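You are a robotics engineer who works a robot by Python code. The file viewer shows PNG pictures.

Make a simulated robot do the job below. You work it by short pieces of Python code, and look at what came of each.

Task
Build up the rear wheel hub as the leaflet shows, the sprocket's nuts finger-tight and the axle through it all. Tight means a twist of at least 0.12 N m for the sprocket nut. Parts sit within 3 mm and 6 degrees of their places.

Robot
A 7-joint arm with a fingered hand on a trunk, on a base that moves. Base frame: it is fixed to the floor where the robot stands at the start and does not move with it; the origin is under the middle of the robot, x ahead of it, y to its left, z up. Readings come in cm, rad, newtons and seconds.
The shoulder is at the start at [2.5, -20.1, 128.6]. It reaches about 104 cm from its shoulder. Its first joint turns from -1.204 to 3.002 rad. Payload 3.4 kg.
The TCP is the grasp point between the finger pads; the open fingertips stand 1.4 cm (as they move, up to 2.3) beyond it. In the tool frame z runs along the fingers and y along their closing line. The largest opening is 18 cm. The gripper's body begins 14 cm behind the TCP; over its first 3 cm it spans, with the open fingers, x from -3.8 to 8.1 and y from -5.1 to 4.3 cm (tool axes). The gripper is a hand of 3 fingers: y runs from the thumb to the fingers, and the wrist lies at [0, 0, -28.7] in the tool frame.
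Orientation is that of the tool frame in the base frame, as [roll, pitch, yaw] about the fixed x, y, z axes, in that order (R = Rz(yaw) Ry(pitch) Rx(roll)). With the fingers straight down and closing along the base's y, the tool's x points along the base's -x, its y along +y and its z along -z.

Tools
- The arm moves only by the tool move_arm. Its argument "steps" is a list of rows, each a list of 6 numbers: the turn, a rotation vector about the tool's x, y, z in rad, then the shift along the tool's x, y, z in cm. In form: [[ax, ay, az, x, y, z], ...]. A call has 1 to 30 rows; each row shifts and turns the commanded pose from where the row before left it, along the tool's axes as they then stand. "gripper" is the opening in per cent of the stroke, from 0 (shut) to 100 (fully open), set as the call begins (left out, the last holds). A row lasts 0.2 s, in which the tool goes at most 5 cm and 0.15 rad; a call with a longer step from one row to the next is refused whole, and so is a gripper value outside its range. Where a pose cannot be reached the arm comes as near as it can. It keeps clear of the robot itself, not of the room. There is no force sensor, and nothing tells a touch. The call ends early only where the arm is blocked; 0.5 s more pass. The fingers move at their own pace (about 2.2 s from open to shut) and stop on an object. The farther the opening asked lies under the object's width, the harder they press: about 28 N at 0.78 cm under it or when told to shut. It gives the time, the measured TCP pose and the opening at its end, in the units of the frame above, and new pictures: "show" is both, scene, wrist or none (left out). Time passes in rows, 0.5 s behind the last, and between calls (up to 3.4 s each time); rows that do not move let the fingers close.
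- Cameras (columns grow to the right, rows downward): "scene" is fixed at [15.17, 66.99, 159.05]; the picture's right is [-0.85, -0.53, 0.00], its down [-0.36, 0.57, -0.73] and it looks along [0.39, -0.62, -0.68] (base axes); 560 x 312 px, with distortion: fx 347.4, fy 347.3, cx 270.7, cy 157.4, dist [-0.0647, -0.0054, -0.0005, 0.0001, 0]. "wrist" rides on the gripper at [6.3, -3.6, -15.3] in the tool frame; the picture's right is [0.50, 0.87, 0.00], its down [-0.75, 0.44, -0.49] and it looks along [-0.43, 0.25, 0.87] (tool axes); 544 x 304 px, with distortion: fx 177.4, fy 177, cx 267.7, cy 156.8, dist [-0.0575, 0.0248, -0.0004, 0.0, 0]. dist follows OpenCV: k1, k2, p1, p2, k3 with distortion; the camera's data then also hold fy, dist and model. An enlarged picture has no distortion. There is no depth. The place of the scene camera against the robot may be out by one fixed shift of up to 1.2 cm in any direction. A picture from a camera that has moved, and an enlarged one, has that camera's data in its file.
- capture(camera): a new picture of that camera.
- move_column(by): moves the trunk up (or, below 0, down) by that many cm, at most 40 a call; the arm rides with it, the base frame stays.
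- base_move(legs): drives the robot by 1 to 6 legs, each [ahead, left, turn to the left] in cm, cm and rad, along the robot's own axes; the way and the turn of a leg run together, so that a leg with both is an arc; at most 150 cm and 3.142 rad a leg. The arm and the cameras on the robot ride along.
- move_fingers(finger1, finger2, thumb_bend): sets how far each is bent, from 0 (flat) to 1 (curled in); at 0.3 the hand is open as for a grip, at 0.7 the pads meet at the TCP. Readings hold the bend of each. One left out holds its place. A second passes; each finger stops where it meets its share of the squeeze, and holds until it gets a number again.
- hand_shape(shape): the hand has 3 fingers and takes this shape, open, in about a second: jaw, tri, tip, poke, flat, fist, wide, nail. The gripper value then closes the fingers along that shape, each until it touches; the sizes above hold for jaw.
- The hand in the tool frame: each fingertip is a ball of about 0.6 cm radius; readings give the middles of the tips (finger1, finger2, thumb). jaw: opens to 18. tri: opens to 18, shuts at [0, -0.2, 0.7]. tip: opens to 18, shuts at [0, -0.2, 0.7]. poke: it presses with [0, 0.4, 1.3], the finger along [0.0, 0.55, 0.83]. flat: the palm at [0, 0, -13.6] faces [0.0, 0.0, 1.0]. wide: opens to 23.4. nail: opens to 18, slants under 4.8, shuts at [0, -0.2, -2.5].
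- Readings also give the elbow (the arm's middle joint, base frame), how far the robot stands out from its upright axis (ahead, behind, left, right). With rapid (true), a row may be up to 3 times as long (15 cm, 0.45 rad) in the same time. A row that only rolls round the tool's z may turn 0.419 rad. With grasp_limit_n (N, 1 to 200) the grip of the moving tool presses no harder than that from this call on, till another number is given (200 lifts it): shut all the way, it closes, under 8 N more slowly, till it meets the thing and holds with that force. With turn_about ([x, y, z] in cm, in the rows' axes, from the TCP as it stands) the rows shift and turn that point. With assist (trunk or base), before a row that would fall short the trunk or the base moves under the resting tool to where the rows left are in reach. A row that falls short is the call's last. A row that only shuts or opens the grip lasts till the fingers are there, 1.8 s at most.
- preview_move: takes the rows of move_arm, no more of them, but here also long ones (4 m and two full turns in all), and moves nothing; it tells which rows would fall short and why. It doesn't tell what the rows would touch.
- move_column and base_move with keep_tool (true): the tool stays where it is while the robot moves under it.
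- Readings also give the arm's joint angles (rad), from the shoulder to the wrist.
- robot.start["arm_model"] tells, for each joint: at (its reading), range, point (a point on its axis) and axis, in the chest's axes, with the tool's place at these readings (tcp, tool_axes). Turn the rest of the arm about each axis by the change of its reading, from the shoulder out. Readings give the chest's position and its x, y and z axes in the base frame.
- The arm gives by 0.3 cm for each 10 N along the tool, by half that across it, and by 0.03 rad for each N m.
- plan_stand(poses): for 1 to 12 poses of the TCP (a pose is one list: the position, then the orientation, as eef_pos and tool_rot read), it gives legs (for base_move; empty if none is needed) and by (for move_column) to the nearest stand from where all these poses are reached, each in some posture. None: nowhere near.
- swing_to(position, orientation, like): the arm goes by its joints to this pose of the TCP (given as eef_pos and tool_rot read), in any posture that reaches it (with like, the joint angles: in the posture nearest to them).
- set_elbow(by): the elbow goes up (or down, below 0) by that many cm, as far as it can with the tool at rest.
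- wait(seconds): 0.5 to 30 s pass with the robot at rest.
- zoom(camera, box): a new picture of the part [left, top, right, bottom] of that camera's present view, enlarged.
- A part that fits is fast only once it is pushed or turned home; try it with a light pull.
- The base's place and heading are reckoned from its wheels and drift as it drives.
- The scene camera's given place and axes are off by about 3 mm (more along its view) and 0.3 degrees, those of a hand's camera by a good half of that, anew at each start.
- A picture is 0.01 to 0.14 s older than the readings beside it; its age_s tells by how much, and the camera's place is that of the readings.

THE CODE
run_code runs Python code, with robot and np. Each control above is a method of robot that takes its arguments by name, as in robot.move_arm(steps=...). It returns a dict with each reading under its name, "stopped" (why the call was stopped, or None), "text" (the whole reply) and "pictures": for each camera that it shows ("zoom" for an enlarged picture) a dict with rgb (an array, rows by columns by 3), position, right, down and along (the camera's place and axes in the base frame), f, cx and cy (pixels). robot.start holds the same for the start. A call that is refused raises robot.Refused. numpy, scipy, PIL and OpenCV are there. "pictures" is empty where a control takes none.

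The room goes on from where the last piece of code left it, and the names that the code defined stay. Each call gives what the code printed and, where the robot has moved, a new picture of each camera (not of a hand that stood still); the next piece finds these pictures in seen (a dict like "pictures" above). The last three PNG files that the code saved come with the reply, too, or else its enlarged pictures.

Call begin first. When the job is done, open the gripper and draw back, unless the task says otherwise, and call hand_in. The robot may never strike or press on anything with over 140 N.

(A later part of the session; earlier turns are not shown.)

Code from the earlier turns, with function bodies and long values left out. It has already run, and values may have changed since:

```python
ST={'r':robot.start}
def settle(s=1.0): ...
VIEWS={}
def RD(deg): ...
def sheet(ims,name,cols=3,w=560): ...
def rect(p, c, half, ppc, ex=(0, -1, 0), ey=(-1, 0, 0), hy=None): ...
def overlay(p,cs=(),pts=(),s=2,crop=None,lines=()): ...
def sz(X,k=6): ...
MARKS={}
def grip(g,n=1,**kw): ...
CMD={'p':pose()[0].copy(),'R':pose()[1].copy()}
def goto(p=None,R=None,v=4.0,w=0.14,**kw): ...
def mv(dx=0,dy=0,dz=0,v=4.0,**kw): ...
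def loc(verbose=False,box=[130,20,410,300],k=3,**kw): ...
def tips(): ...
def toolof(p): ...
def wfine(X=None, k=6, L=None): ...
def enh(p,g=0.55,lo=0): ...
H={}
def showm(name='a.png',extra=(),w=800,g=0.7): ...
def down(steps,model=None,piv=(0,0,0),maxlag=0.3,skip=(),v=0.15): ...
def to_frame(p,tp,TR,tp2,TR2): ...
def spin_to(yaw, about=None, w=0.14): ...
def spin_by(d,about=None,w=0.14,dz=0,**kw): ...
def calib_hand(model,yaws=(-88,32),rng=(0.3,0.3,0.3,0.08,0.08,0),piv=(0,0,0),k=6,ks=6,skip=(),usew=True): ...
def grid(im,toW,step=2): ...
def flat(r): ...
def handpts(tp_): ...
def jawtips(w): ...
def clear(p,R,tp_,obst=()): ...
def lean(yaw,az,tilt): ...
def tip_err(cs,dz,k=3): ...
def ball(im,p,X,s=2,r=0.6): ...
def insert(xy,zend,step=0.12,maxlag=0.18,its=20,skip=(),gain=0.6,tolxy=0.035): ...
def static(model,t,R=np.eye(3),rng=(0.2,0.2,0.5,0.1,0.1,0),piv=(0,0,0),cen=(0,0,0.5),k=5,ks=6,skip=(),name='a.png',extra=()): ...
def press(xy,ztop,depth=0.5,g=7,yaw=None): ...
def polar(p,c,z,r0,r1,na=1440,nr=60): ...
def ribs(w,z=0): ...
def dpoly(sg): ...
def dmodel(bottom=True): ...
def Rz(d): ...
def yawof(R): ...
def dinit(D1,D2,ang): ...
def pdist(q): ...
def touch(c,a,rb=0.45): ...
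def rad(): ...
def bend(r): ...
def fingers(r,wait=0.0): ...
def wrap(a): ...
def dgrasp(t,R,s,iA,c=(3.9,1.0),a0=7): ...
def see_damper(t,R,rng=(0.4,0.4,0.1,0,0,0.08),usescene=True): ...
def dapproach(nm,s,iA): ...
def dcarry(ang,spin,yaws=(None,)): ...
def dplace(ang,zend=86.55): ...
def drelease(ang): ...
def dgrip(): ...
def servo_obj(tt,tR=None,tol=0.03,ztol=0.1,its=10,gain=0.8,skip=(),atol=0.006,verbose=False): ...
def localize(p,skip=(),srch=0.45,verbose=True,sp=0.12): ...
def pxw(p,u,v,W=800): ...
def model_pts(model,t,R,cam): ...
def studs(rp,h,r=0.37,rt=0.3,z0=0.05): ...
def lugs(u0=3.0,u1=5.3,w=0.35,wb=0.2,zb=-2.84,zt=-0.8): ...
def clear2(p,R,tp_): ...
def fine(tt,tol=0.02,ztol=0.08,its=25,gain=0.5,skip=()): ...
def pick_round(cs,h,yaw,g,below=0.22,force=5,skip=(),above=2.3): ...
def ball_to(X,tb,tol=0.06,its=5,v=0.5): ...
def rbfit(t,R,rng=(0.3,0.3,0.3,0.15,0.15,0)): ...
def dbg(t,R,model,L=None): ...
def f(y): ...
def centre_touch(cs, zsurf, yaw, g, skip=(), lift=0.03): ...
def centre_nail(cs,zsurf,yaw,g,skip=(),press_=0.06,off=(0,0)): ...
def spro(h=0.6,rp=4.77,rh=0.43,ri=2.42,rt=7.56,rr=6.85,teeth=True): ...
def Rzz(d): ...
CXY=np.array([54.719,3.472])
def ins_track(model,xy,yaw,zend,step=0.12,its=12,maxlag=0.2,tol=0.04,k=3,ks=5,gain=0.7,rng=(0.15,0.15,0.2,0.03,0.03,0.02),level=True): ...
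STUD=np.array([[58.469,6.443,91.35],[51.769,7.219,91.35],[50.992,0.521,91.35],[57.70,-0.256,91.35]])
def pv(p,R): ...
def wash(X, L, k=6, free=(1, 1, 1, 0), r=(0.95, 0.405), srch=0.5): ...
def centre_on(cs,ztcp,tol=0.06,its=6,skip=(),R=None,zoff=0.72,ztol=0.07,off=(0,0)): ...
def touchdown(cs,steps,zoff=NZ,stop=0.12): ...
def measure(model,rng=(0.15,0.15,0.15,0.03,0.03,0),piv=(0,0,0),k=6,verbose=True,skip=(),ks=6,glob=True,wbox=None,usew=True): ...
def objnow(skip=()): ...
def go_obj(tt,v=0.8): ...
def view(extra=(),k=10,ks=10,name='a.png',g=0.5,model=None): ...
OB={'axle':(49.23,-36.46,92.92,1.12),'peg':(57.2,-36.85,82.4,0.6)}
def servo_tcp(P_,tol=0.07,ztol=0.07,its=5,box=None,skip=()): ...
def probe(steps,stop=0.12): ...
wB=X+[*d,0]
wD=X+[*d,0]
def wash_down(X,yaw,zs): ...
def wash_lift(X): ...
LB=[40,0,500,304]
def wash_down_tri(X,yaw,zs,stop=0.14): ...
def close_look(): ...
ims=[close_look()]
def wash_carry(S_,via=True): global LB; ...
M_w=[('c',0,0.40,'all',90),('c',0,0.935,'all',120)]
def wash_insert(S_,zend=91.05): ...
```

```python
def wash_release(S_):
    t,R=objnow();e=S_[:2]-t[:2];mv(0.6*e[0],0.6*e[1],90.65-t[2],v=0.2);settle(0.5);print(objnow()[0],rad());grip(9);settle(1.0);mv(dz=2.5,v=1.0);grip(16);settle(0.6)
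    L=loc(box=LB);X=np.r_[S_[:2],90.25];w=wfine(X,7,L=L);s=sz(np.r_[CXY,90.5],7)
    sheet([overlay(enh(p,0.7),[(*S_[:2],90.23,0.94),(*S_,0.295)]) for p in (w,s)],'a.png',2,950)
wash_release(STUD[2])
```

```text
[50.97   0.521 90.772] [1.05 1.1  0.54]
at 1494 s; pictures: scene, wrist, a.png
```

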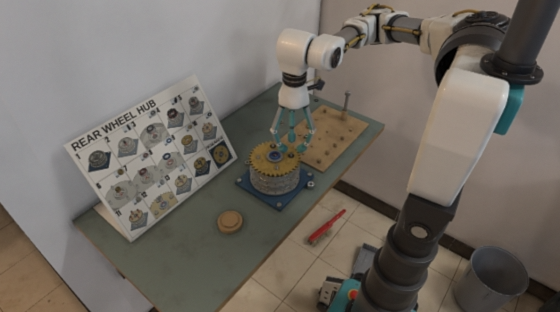

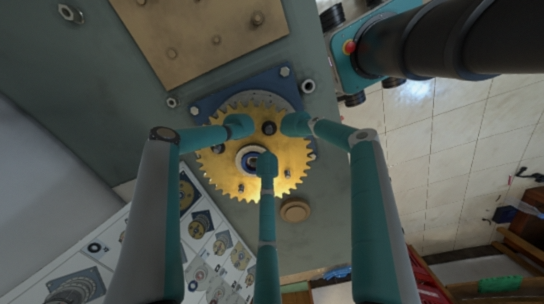

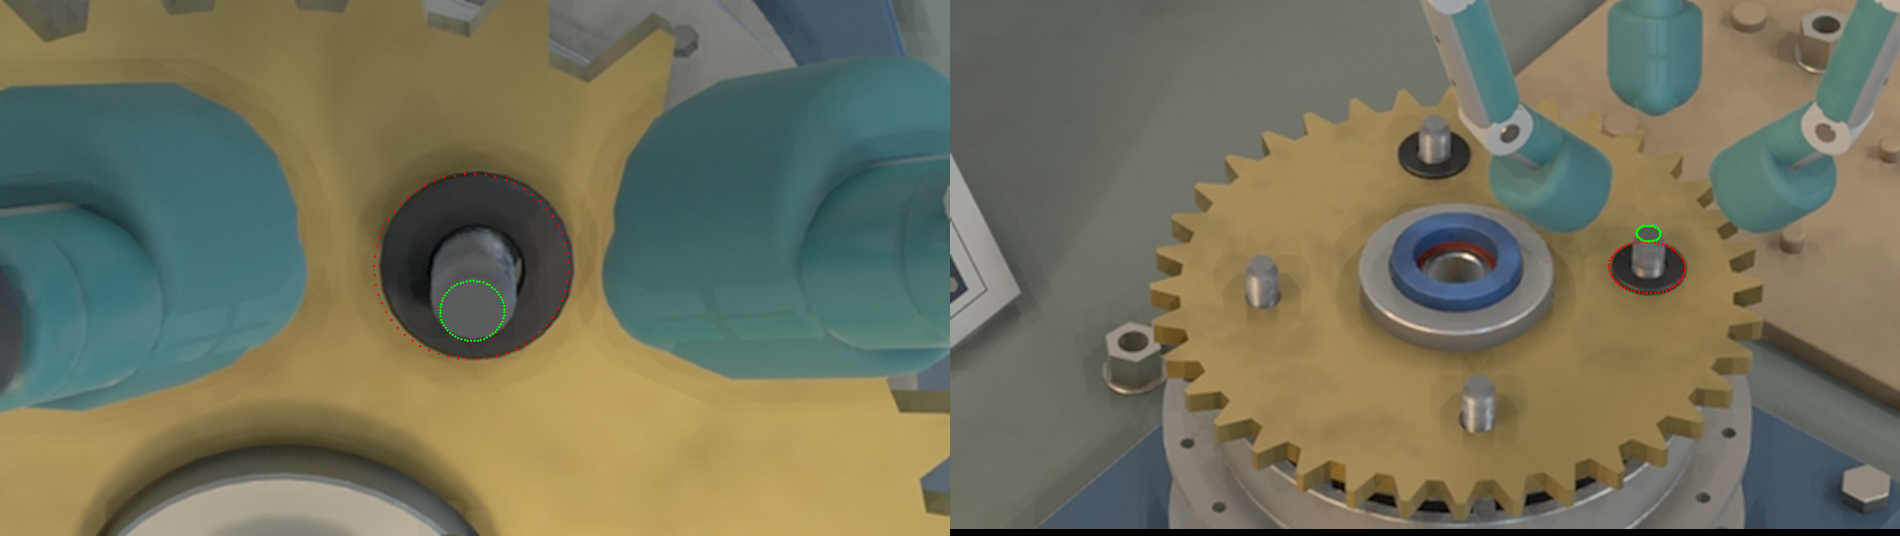

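```python
mv(dz=3,v=2);grip(12);goto([62,-20,98],v=3);LB=[40,0,500,304];MARKS.pop('wB')
print(clear(np.r_[wB[:2],81.5],RD(32),tips(),OB))
cs=wash_down_tri(wB,32,80.12)
def wash_lift_tri(X):
    ims=[close_look()]
    r=grip(0,grasp_limit_n=3);settle(0.8);print(rad(),tips()[:,2],ST['r']['width']);ims.append(close_look())
    mv(dz=1.0,v=0.8);settle(0.5);print(rad(),tips()[:,2],ST['r']['width']);ims.append(close_look());sc=[sz(X+[0,0,0.6],14)]
    for i in range(2): mv(dz=0.8,v=0.8);mv(dz=-0.8,v=0.8);settle(4);print(rad(),rad().mean().round(3),tips()[:,2],ST['r']['width'])
    ims.append(close_look());sc.append(sz(X+[0,0,0.6],14))
    sheet([enh(i) for i in ims+sc],'a.png',2,800)
wash_lift_tri(wB)
```

```text
{'wall': 12.44, 'leaf': 33.53, 'table': 0.02, 'axle': 8.83, 'peg': 4.46, 'big': 12.01}
  centre 1 err [ 0.062 -0.019  0.229] score 3.00 n 2 at [ 66.01 -38.64] zax [-0.004 -0.005]
  centre 0 err [ 0.084 -0.023 -0.096] score 2.06 n 4 at [ 66.05  -38.555] zax [-0.004 -0.007]
  centre 2 err [-0.031  0.026  0.01 ] score 2.23 n 5 at [ 65.925 -38.31 ] zax [-0.005 -0.007]
  td z 81.648 (contact 81.52) read 81.53 exy [0.063 0.004] tipz [0.74 0.69 0.66] n 5 0
  td z 81.632 (contact 81.52) read 81.52 exy [0.013 0.018] tipz [0.74 0.67 0.66] n 5 0
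  td z 81.586 (contact 81.52) read 81.48 exy [0.007 0.061] tipz [0.72 0.65 0.66] n 5 0
  td z 81.583 (contact 81.52) read 81.48 exy [0.003 0.034] tipz [0.67 0.65 0.66] n 5 1
  td z 81.601 (contact 81.52) read 81.45 exy [-0.043 -0.016] tipz [0.67 0.69 0.71] n 5 2
[1.11 1.13 0.6 ] [0.7  0.65 0.73] 0.52
[1.11 1.13 0.6 ] [0.7  0.65 0.73] 0.47
[1.11 1.13 0.6 ] 0.947 [0.7  0.65 0.73] 0.47
[1.11 1.13 0.6 ] 0.947 [0.7  0.65 0.73] 0.47
at 1527 s; pictures: scene, wrist, a.png
```

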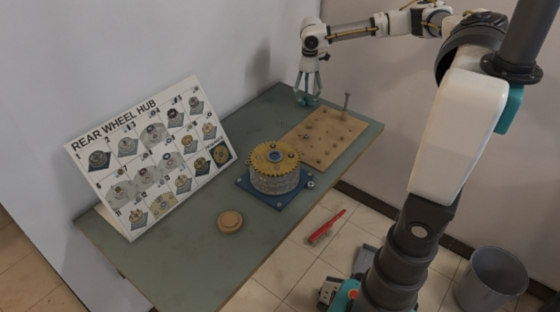

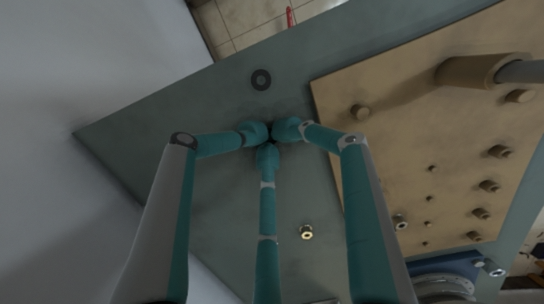

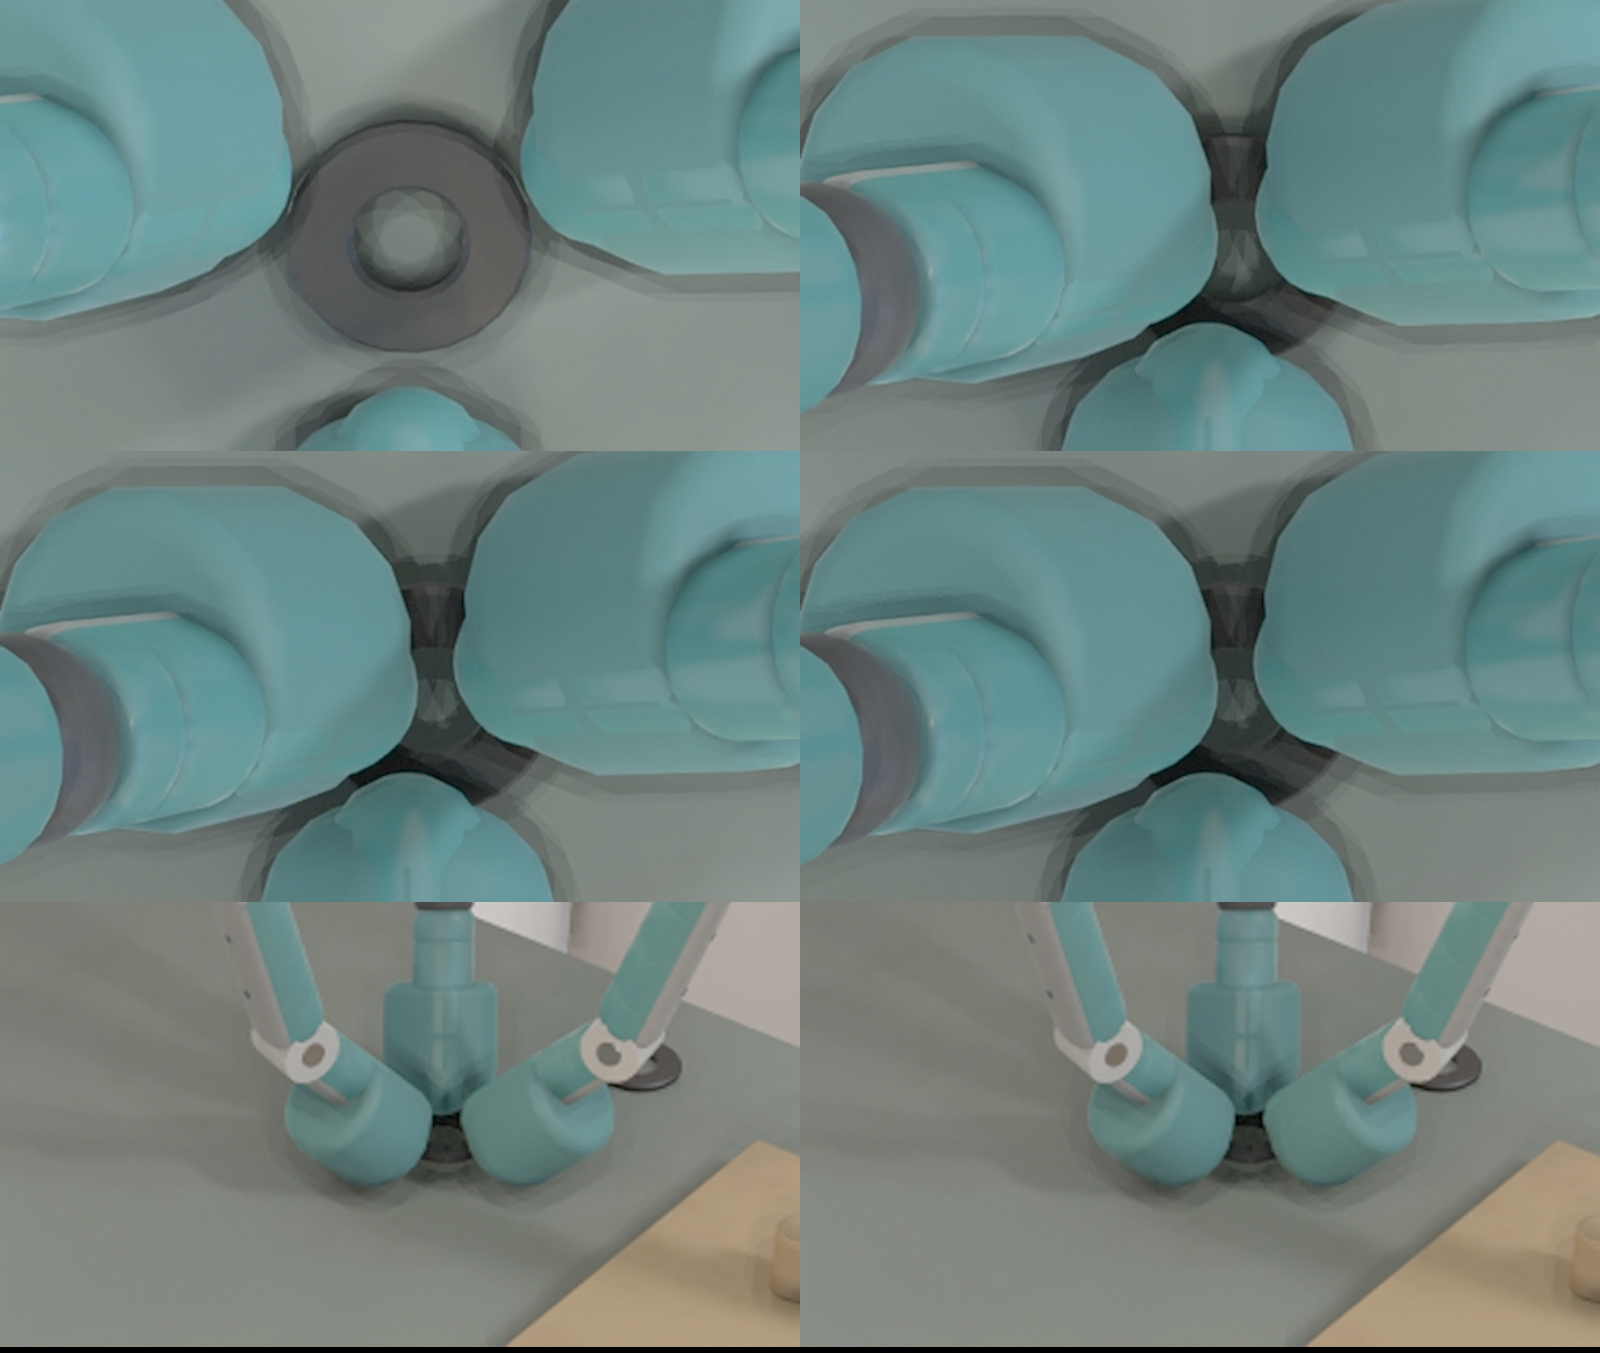

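```python
wash_carry(STUD[0])
```

```text
[1.11 1.13 0.6 ]
[1.11 1.13 0.6 ]
[1.11 1.13 0.6 ]
guess [0.005 0.363 1.31 ]
track t [58.435  6.524 93.496] axis [-0.  0.  1.] tilt 0.0 yaw -0.0 [(54, 49), (72, 45)]
[0.021 0.249 1.392] 27
at 1539 s; pictures: scene, wrist, a.png
```

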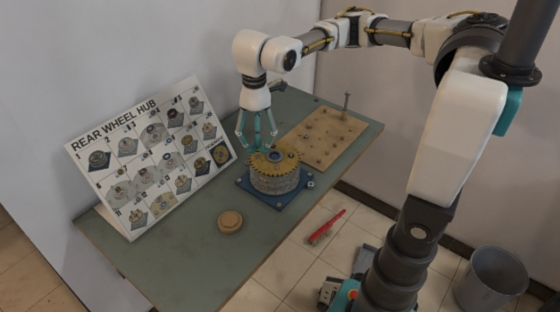

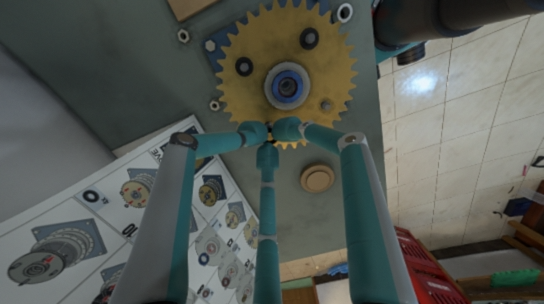

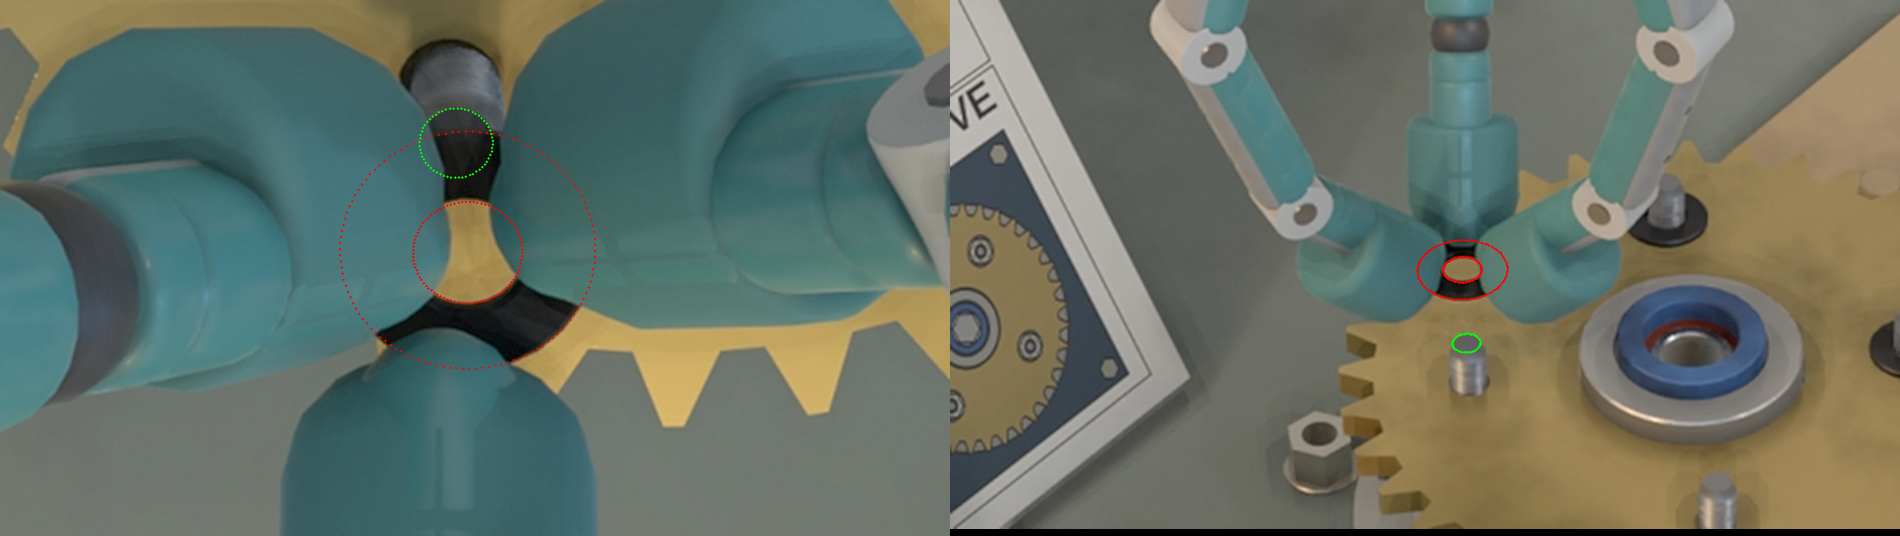

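```python
wash_insert(STUD[0])
```

```text
fine 13 [-0.004  0.004 -0.038]
  obj [58.473  6.439 91.618]
  ins 0 obj [58.473  6.439 91.618] exy [-0.004  0.004] lag 0.00
  ins 1 obj [58.368  6.449 91.482] exy [ 0.101 -0.006] lag -0.02
  ins 2 obj [58.42   6.43  91.477] exy [0.049 0.013] lag -0.02
  ins 3 obj [58.473  6.409 91.37 ] exy [-0.004  0.034] lag -0.01
  ins 4 obj [58.469  6.479 91.262] exy [ 0.    -0.036] lag 0.00
  ins 5 obj [58.427  6.407 91.144] exy [0.042 0.036] lag 0.01
  ins 6 obj [58.456  6.471 91.04 ] exy [ 0.013 -0.028] lag 0.02
True [1.11 1.13 0.6 ] [0.7  0.65 0.73]
  obj [58.456  6.471 91.04 ]
at 1559 s; pictures: scene, wrist, a.png
```

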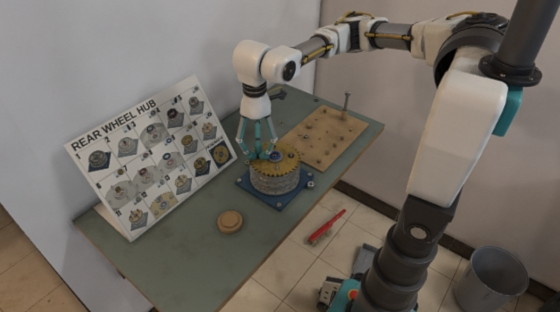

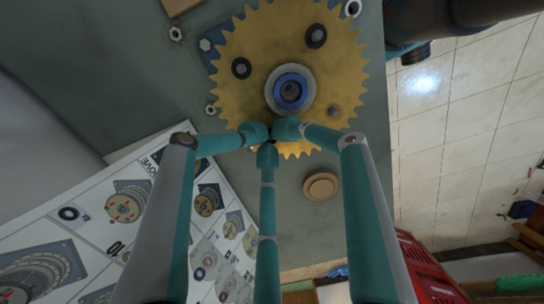

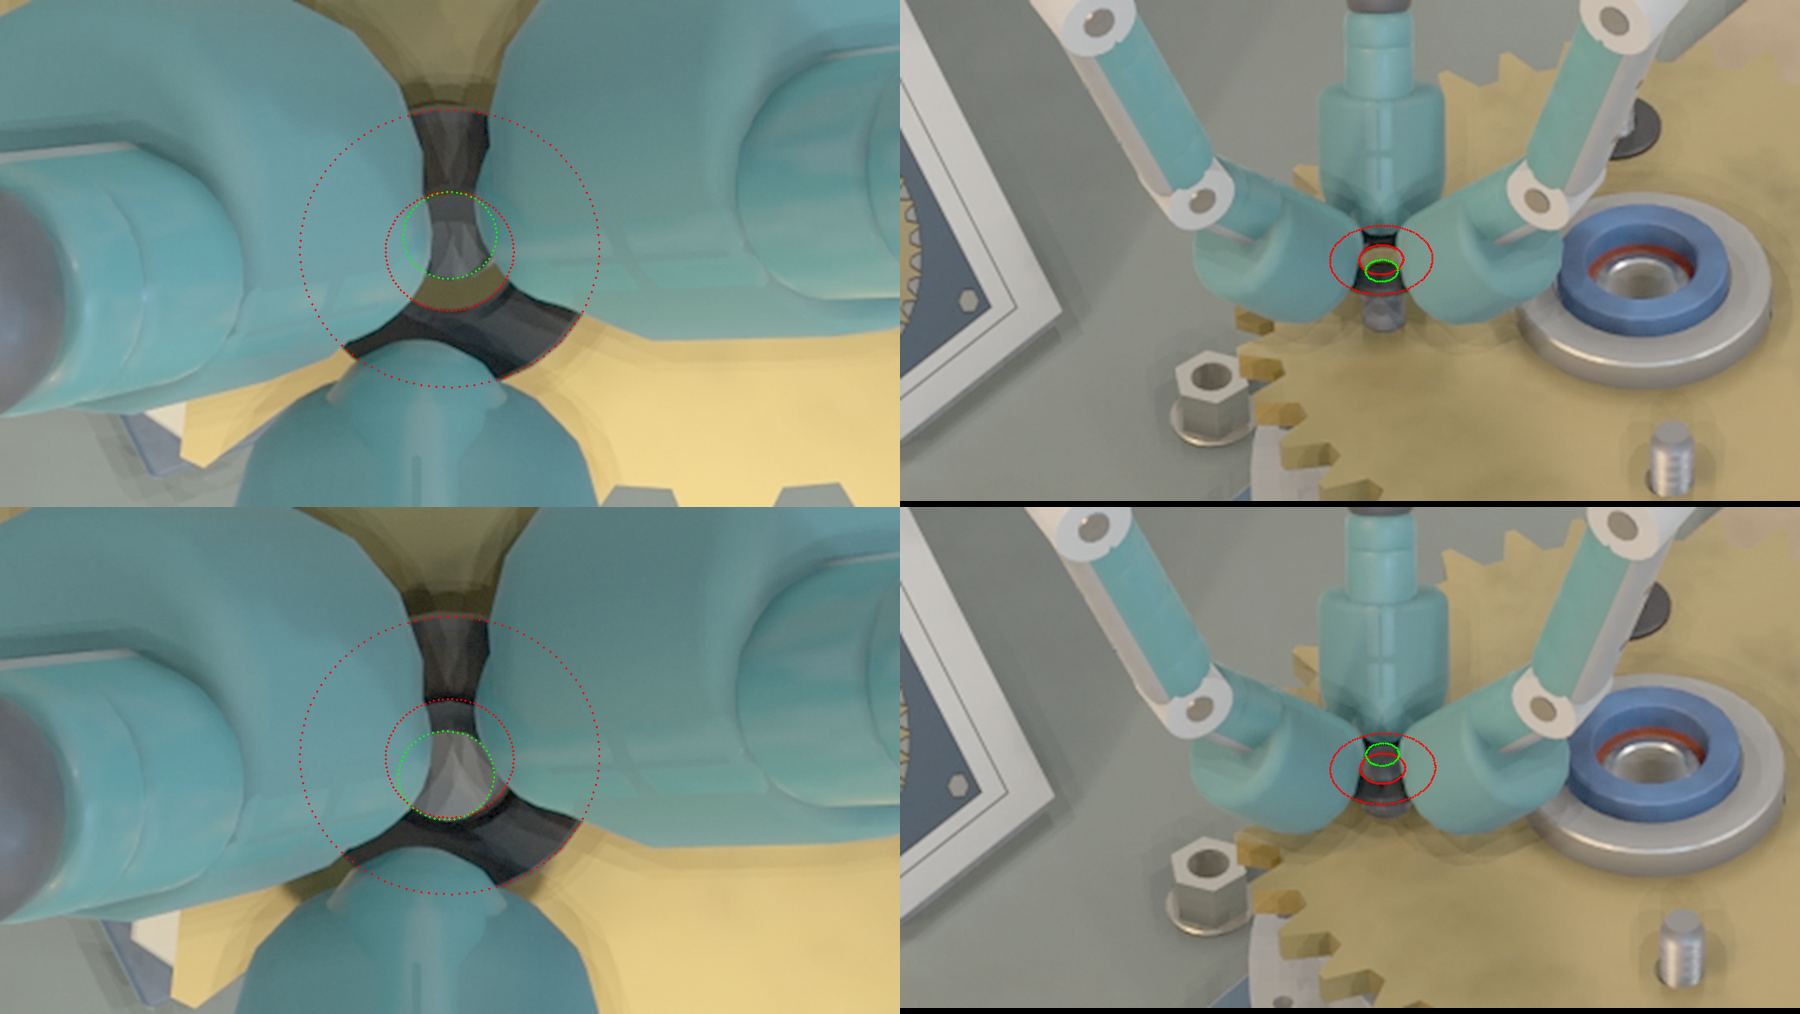

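```python
wash_release(STUD[0]);import shutil;shutil.copy('a.png','b.png')
mv(dz=3,v=2);grip(11);goto([62,-20,98],v=3);LB=[40,0,500,304];MARKS.pop('wD')
print(clear(np.r_[wD[:2],81.5],RD(32),tips(),OB))
cs=wash_down_tri(wD,32,80.12)
wash_lift_tri(wD)
```

```text
[58.507  6.434 90.654] [1.11 1.13 0.6 ]
{'wall': 13.73, 'leaf': 38.94, 'table': 0.05, 'axle': 9.3, 'peg': 6.56, 'big': 14.79}
  centre 1 err [-0.024  0.097 -0.026] score 2.92 n 4 at [ 63.955 -43.179] zax [-0.004 -0.005]
  centre 2 err [ 0.106  0.05  -0.119] score 2.16 n 3 at [ 64.065 -43.299] zax [-0.004 -0.005]
  centre 6 err [ 0.042  0.017 -0.019] score 2.26 n 3 at [ 63.95  -43.169] zax [-0.005 -0.005]
  td z 81.668 (contact 81.52) read 81.53 exy [ 0.043 -0.052] tipz [0.63 0.65 0.71] n 2 0
  td z 81.664 (contact 81.52) read 81.54 exy [ 0.007 -0.006] tipz [0.63 0.65 0.71] n 3 0
  td z 81.460 (contact 81.52) read 81.49 exy [ 0.005 -0.023] tipz [0.63 0.72 0.71] n 0 0
  td z 81.451 (contact 81.52) read 81.57 exy [ 0.04  -0.048] tipz [0.72 0.72 0.71] n 0 1
  td z 81.606 (contact 81.52) read 81.57 exy [0.013 0.001] tipz [0.72 0.74 0.71] n 3 2
[1.12 1.01 0.72] [0.78 0.71 0.77] 0.38
[1.12 1.01 0.72] [0.78 0.71 0.77] 0.34
[1.12 1.01 0.72] 0.95 [0.78 0.71 0.77] 0.34
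[1.12 1.01 0.72] 0.95 [0.78 0.71 0.77] 0.34
at 1605 s; pictures: scene, wrist, b.png, a.png
```

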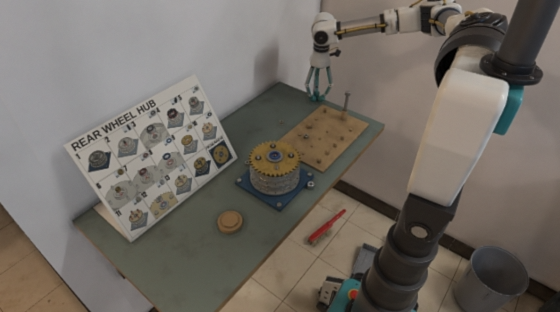

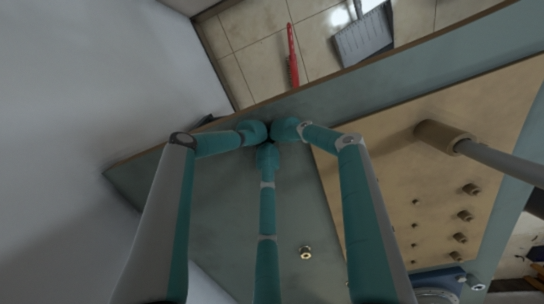

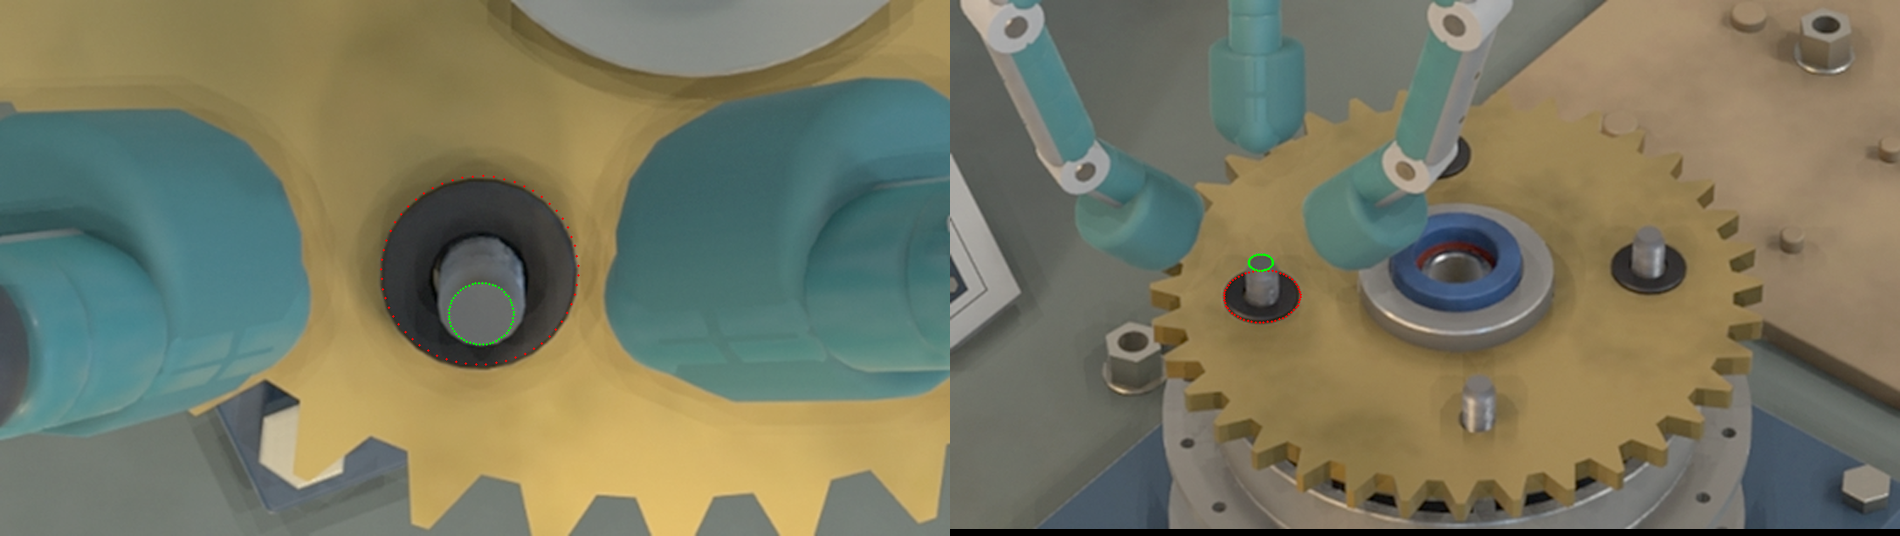

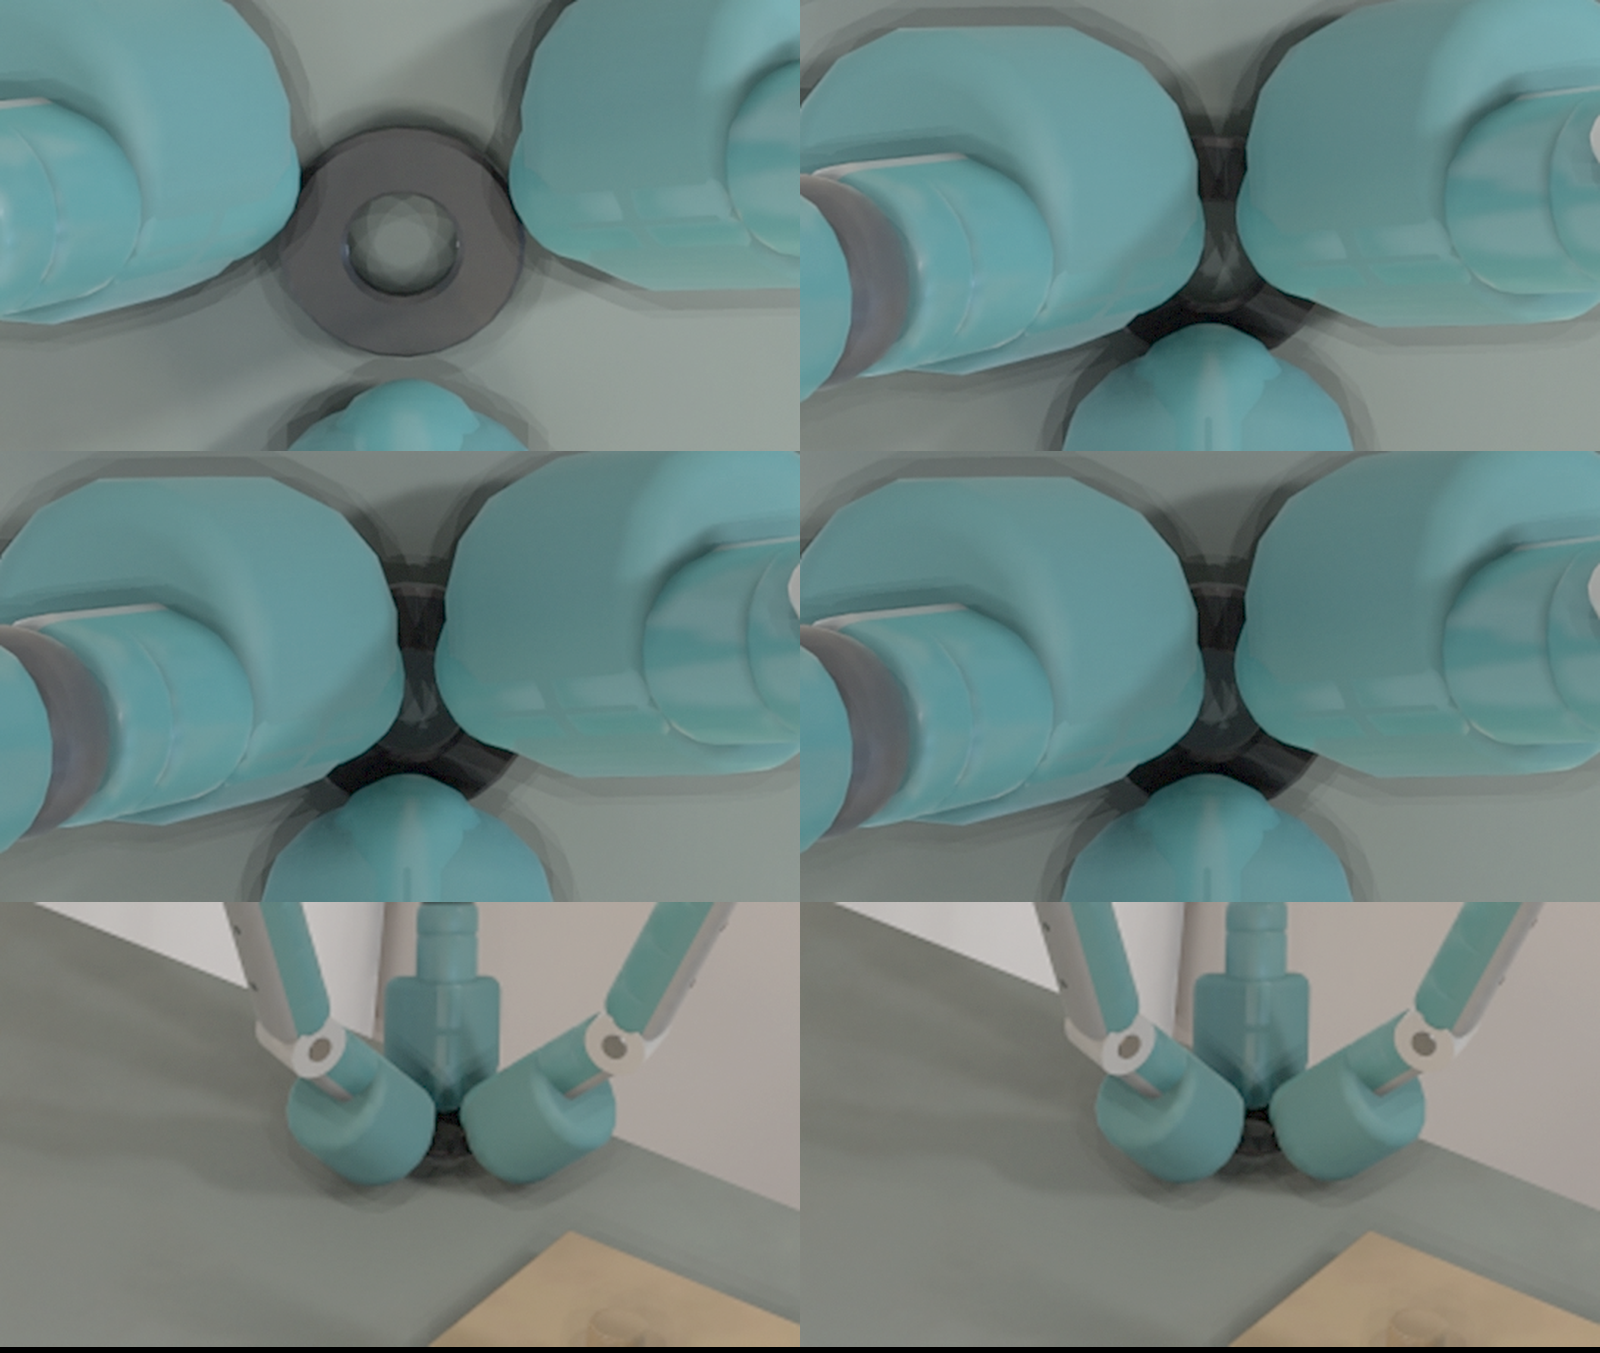

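```python
mv(dz=1.5,v=0.8);mv(1.5,10,0,v=1.5);wash_carry(STUD[1])
```

```text
[1.12 1.01 0.72]
[1.12 1.01 0.72]
[1.12 1.01 0.72]
guess [0.075 0.272 1.31 ]
track t [51.917  7.233 93.344] axis [0. 0. 1.] tilt 0.0 yaw -0.0 [(47, 41), (58, 28)]
[-0.085  0.114  1.425] 28
at 1619 s; pictures: scene, wrist, a.png
```

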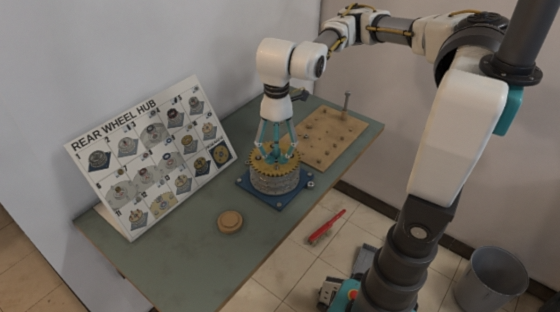

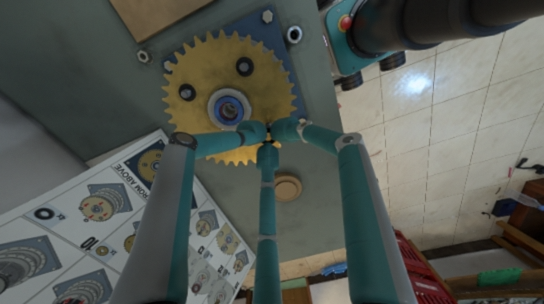

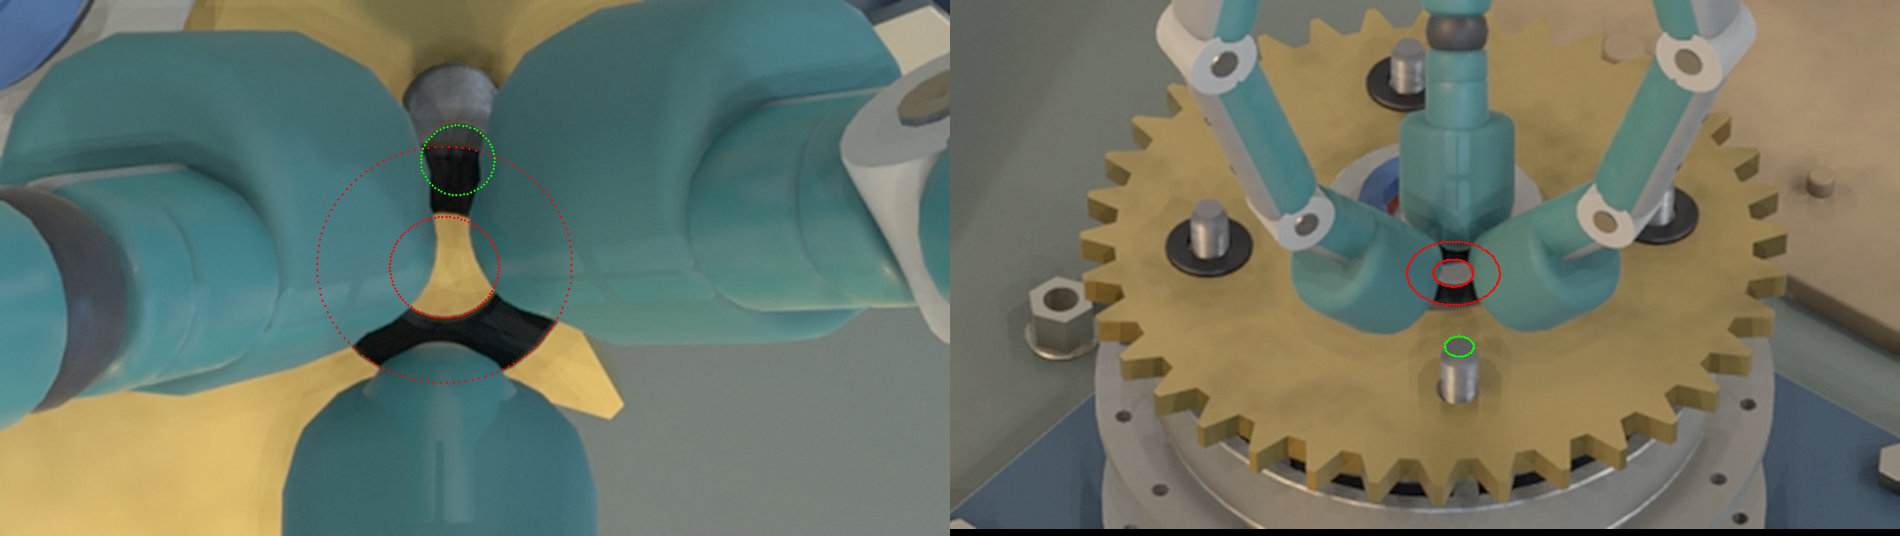

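```python
wash_insert(STUD[1])
```

```text
fine failed [-0.003 -0.042  0.089]
  obj [51.8    7.263 91.573]
  ins 0 obj [51.8    7.263 91.573] exy [-0.031 -0.044] lag 0.00
  ins 1 obj [51.785  7.239 91.514] exy [-0.016 -0.02 ] lag 0.06
  ins 2 obj [51.744  7.156 91.396] exy [0.025 0.063] lag 0.06
  ins 3 obj [51.755  7.3   91.326] exy [ 0.014 -0.081] lag 0.11
  ins 4 obj [51.817  7.206 91.207] exy [-0.048  0.013] lag 0.11
  ins 5 obj [51.816  7.258 91.116] exy [-0.047 -0.039] lag 0.14
  ins 6 obj [51.777  7.183 91.009] exy [-0.008  0.036] lag 0.14
True [1.12 1.01 0.72] [0.78 0.71 0.77]
  obj [51.777  7.183 91.009]
at 1650 s; pictures: scene, wrist, a.png
```

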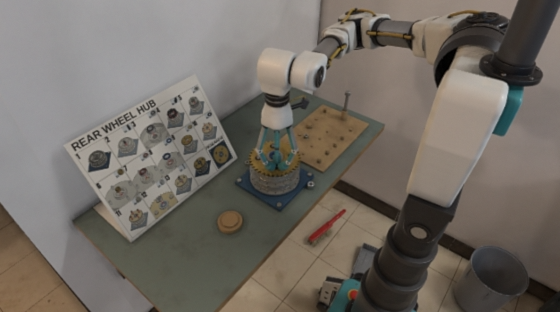

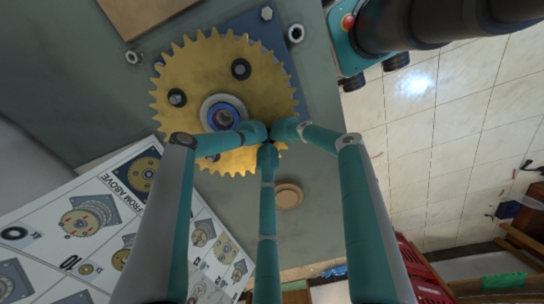

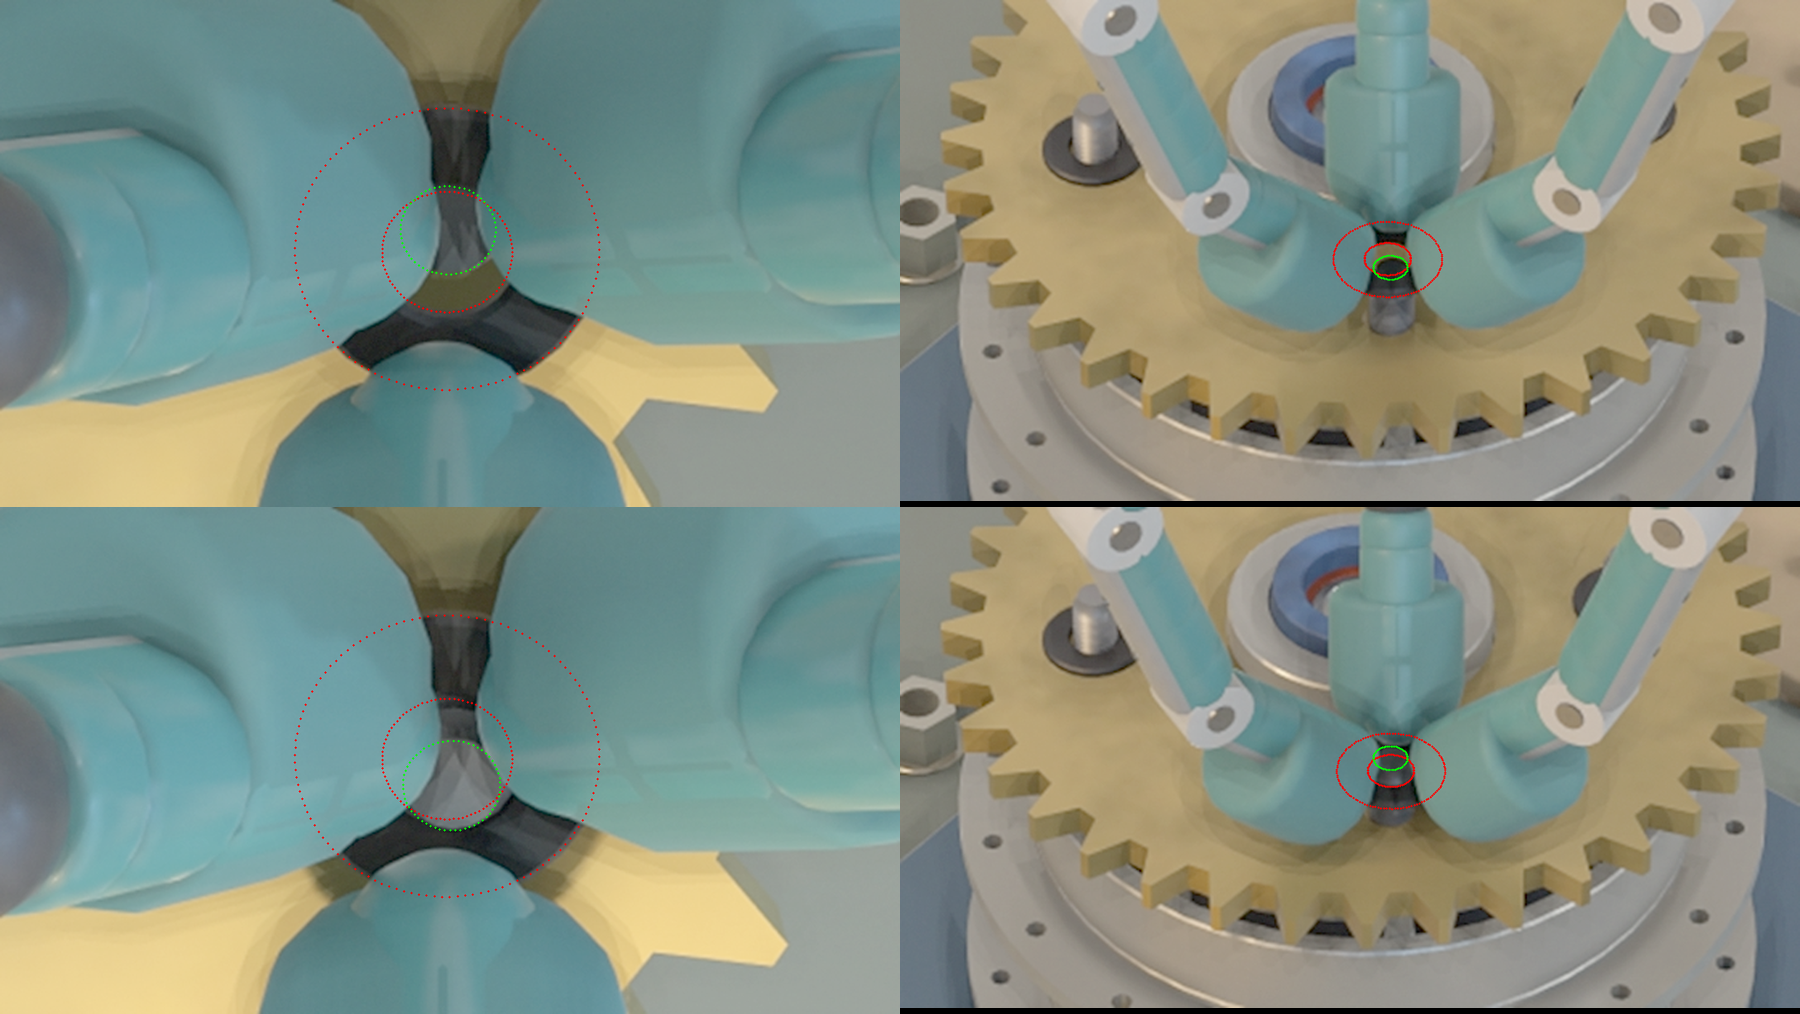

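```python
wash_release(STUD[1])
mv(dz=3,v=2);grip(70);goto([58,-4,99],v=3);settle(1.2);LB=[60,0,480,304]
L=loc(True,box=LB);VIEWS['f0']=L
im,toW=rect(L,(57,-4,80.92),22,22);s=sz((57,-5,83),3.2);VIEWS['f0s']=s
sheet([grid(im,toW)],'b.png',1,1000);sheet([s],'c.png',1,1300)
```

```text
[51.745  7.197 90.641] [1.12 1.01 0.72]
loc n=39 (b2,nut4,nut3,nut1,peg2) med 0.09 px d [-0.038 -0.027 -0.015] [ 0.689 -0.024 -1.421]
at 1661 s; pictures: scene, wrist, a.png, b.png, c.png
```

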